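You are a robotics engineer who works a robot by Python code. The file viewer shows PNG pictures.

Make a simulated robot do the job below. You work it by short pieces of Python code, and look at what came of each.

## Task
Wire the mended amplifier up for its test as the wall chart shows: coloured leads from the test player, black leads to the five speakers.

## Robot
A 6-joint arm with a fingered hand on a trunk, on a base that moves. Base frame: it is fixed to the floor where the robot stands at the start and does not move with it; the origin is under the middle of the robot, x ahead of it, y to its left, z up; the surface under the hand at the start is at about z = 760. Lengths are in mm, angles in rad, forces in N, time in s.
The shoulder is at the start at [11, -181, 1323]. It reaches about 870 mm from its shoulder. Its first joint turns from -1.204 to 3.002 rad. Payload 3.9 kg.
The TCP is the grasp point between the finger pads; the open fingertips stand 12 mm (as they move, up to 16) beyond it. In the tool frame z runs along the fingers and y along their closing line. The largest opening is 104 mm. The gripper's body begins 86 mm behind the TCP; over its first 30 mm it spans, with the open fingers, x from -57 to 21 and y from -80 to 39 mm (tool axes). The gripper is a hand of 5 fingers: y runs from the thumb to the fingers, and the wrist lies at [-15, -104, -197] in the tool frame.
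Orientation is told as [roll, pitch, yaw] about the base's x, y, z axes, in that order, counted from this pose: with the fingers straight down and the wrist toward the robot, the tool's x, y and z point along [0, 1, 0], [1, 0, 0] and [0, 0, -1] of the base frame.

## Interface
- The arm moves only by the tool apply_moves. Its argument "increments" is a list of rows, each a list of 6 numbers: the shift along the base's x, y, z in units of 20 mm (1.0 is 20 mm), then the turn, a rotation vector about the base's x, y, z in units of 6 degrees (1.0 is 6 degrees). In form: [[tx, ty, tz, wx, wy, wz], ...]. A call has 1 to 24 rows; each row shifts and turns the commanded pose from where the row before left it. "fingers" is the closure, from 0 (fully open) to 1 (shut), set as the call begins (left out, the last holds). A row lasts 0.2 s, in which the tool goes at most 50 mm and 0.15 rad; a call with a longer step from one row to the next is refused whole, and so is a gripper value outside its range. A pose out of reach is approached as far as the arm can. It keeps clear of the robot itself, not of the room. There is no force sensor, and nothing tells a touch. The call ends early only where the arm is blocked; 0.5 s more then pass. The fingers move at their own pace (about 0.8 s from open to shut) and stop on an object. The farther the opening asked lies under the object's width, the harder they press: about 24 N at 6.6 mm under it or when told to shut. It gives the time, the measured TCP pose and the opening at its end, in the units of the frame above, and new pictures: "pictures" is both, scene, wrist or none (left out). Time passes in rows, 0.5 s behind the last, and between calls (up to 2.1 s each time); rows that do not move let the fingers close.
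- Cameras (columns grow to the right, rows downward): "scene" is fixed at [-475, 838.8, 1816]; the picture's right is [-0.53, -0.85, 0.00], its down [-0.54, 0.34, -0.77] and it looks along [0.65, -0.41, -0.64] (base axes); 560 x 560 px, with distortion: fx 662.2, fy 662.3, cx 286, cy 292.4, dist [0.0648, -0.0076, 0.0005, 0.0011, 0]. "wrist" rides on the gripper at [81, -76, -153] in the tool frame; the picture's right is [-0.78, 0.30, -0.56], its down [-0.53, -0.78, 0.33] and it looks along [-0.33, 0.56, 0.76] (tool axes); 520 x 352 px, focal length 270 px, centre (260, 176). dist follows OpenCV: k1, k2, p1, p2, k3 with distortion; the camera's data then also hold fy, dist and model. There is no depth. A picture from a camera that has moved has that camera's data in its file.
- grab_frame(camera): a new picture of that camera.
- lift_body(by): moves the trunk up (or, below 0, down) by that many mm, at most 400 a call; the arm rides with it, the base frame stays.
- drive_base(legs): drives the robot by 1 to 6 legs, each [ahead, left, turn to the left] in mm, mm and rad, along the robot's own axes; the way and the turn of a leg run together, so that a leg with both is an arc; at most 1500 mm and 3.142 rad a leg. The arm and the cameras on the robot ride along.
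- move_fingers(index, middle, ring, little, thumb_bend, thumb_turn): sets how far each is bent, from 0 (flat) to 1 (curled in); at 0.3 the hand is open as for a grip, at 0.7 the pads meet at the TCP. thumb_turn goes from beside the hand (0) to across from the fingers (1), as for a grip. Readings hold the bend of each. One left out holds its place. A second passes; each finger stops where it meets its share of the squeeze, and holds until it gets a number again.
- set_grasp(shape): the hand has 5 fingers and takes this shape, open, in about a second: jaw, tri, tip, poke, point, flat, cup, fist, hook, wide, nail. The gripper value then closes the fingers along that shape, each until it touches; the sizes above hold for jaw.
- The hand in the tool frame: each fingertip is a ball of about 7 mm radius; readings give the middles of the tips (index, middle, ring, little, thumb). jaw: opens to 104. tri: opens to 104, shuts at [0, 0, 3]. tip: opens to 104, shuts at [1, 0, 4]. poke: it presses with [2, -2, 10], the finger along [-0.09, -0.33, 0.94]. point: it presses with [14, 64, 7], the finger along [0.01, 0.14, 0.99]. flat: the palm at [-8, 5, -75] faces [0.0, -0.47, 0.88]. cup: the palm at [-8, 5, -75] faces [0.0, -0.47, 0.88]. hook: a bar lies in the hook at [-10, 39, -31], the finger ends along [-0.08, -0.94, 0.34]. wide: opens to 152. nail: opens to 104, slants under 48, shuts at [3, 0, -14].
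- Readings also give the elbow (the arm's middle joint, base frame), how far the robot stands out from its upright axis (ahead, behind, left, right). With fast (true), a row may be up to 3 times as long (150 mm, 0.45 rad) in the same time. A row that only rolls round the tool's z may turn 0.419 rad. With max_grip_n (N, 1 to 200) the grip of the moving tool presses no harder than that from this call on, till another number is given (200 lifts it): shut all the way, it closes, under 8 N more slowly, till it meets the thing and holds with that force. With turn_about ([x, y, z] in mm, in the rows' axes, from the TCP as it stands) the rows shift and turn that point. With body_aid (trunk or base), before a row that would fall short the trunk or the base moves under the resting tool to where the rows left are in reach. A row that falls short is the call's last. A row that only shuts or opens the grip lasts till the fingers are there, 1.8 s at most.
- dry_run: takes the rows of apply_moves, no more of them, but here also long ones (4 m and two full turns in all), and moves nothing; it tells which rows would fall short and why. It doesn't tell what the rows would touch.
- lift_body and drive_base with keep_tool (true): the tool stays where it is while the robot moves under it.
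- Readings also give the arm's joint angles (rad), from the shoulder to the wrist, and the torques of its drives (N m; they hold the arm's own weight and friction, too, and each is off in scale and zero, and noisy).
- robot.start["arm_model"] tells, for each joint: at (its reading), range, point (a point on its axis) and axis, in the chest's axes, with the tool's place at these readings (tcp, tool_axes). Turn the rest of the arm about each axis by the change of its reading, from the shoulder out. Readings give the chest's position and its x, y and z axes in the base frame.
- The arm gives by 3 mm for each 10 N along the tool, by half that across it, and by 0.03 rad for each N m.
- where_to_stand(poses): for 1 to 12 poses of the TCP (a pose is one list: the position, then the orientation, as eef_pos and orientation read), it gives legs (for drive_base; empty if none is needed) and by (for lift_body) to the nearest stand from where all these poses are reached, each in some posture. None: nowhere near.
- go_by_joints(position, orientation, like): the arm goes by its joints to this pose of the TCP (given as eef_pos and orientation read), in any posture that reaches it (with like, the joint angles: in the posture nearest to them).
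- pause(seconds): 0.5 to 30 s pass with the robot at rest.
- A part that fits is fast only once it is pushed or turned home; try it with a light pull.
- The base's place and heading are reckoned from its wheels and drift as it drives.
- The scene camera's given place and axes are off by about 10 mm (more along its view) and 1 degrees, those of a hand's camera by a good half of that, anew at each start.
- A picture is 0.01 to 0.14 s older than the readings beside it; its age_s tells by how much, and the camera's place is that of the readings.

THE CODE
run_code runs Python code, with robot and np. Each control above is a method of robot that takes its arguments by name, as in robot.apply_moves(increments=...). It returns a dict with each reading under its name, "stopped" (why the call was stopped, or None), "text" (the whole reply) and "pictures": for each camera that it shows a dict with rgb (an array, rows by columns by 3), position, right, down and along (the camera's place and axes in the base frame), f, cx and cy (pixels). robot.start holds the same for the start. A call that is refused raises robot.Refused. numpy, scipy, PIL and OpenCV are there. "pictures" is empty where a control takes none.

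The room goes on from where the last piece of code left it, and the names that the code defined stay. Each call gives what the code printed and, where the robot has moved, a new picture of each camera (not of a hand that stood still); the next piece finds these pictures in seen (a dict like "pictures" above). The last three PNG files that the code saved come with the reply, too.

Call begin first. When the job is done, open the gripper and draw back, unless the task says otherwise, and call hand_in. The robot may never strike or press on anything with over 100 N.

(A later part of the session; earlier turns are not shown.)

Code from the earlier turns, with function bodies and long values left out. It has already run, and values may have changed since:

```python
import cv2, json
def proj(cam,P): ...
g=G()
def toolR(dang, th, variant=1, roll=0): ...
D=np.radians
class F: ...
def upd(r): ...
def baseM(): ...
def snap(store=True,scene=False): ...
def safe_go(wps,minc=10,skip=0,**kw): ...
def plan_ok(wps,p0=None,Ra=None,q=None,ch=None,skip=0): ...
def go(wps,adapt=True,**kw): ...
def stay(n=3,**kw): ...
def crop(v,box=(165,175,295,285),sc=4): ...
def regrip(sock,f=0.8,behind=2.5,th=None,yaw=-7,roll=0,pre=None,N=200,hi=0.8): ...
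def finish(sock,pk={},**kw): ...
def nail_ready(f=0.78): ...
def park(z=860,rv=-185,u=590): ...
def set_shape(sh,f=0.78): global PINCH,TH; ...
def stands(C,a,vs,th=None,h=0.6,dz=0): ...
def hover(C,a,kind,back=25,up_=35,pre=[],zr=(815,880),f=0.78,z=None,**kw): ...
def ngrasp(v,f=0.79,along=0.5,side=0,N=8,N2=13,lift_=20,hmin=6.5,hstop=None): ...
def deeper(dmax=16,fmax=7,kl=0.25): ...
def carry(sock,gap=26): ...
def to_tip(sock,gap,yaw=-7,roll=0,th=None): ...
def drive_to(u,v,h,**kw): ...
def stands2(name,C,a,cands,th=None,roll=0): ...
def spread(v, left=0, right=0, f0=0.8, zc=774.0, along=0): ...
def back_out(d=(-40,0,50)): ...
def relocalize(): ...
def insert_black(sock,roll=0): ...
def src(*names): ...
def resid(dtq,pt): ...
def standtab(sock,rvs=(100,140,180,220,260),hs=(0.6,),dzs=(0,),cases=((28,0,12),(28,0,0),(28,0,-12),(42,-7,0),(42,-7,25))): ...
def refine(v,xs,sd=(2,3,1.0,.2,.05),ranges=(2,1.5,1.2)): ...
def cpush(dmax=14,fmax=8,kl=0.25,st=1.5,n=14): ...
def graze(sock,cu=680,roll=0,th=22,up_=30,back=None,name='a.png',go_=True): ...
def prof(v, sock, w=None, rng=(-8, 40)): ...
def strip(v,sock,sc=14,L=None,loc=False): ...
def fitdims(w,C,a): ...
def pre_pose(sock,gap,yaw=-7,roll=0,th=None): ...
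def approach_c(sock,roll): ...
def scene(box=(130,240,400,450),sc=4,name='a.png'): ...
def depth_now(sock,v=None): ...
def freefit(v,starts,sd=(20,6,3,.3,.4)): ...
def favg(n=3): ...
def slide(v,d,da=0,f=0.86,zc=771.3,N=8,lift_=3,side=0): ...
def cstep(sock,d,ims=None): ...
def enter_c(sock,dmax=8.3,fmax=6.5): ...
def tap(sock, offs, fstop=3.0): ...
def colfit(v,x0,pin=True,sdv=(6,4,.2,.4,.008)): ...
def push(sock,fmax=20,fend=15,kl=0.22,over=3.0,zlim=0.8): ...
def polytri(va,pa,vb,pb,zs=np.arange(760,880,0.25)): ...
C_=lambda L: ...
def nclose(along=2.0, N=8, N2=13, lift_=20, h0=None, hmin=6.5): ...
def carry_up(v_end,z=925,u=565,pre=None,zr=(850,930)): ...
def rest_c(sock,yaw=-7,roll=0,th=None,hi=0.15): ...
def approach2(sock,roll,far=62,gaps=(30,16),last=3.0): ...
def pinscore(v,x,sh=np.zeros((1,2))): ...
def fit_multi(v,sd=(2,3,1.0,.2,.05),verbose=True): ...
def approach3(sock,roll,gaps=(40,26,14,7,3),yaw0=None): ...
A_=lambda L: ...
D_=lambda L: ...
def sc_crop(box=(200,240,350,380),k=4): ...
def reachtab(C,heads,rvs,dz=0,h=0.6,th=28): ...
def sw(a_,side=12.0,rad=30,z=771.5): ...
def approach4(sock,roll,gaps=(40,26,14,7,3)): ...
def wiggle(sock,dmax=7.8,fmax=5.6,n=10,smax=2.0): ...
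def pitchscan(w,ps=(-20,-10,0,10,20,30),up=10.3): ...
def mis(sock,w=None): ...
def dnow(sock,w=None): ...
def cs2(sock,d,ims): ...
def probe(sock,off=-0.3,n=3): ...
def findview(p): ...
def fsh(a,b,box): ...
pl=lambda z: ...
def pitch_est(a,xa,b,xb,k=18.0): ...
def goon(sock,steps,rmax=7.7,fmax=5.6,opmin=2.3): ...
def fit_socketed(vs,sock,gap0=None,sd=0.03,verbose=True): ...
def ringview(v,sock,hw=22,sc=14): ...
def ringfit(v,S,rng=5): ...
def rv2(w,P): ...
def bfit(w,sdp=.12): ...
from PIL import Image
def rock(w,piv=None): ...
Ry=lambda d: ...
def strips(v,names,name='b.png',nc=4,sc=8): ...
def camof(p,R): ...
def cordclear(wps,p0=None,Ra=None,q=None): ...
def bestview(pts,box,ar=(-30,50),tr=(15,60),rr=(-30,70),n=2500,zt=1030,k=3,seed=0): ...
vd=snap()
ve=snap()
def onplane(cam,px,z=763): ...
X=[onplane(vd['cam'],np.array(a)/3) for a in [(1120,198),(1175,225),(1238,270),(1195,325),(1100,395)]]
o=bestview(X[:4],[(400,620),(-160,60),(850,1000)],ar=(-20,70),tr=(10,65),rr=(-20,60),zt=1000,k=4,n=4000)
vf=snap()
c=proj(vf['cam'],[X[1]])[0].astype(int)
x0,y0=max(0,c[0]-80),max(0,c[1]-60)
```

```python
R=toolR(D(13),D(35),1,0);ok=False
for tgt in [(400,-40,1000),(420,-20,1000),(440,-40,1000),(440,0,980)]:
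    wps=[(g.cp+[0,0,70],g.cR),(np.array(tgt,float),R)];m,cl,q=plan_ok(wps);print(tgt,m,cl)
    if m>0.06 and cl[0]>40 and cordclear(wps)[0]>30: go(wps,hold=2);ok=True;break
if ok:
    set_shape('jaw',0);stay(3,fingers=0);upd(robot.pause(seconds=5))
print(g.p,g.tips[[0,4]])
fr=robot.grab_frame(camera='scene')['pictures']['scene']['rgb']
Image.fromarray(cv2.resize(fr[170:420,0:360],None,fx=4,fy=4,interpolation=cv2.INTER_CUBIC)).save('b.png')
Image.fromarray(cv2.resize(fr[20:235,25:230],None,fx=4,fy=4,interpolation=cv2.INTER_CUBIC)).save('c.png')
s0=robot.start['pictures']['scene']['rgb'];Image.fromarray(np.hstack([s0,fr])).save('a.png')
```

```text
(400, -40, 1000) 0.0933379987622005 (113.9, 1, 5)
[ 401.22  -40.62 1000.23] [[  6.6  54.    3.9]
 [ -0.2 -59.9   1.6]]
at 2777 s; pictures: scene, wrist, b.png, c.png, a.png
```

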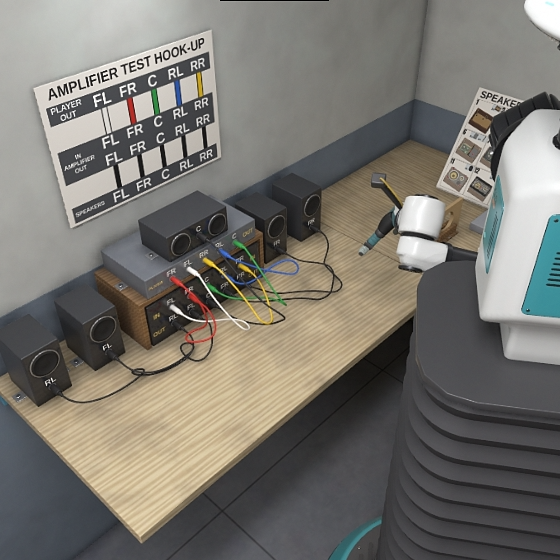

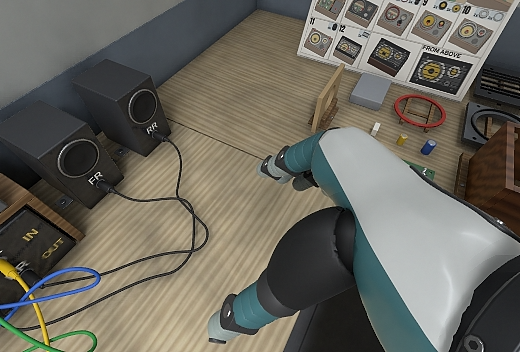

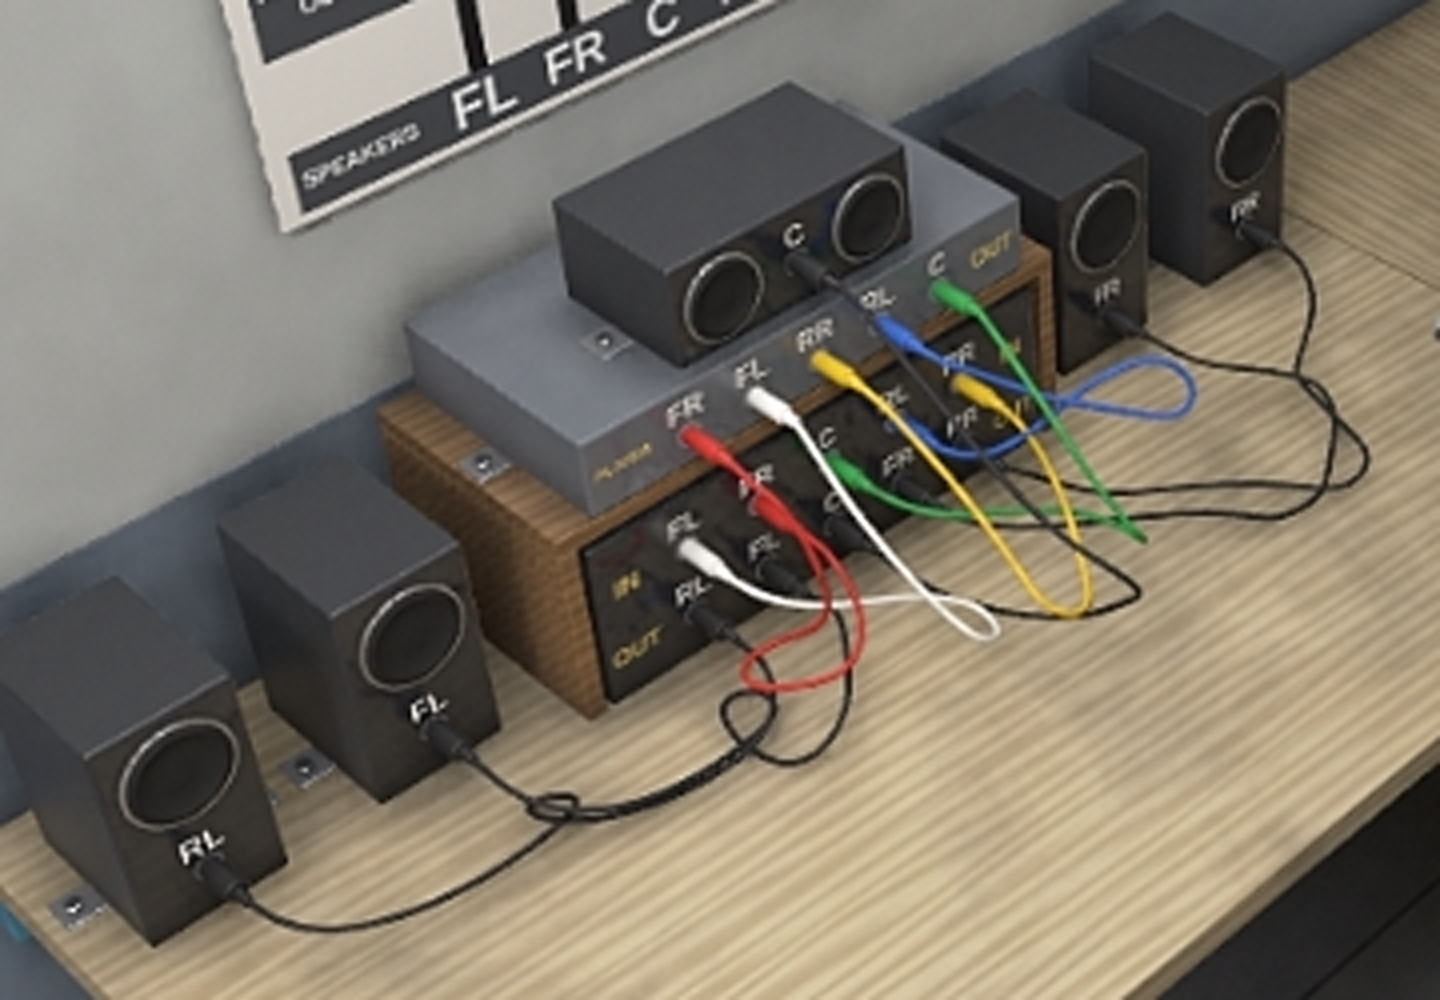

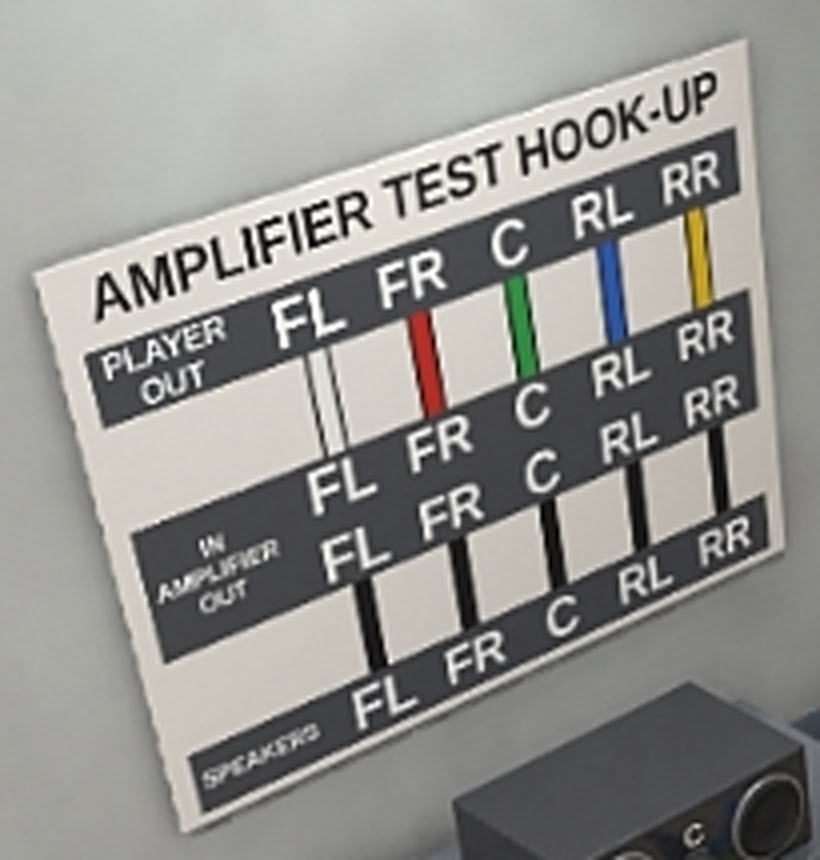

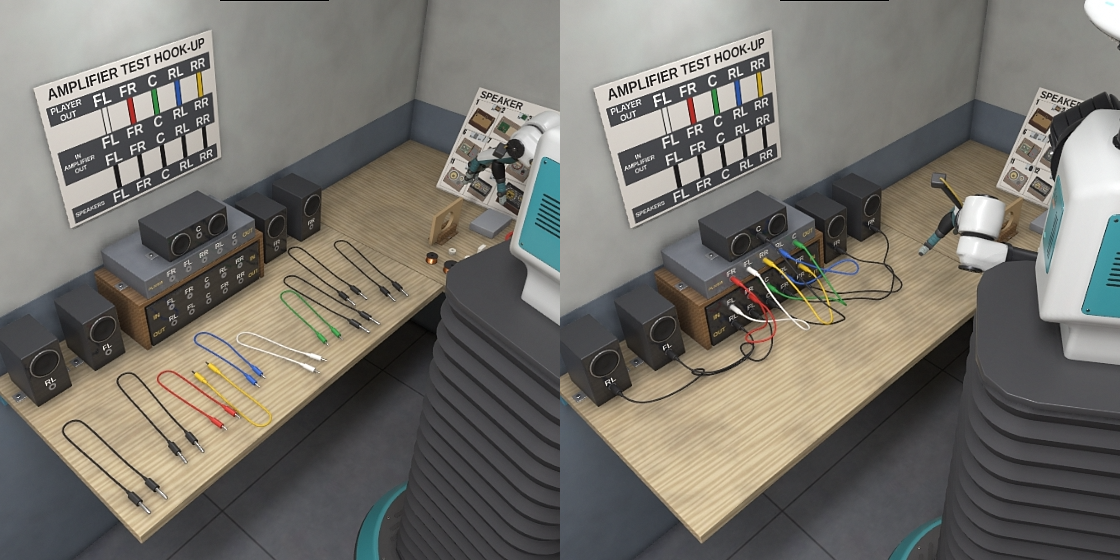

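Request:
hand_in()

```text
Handed in.
```

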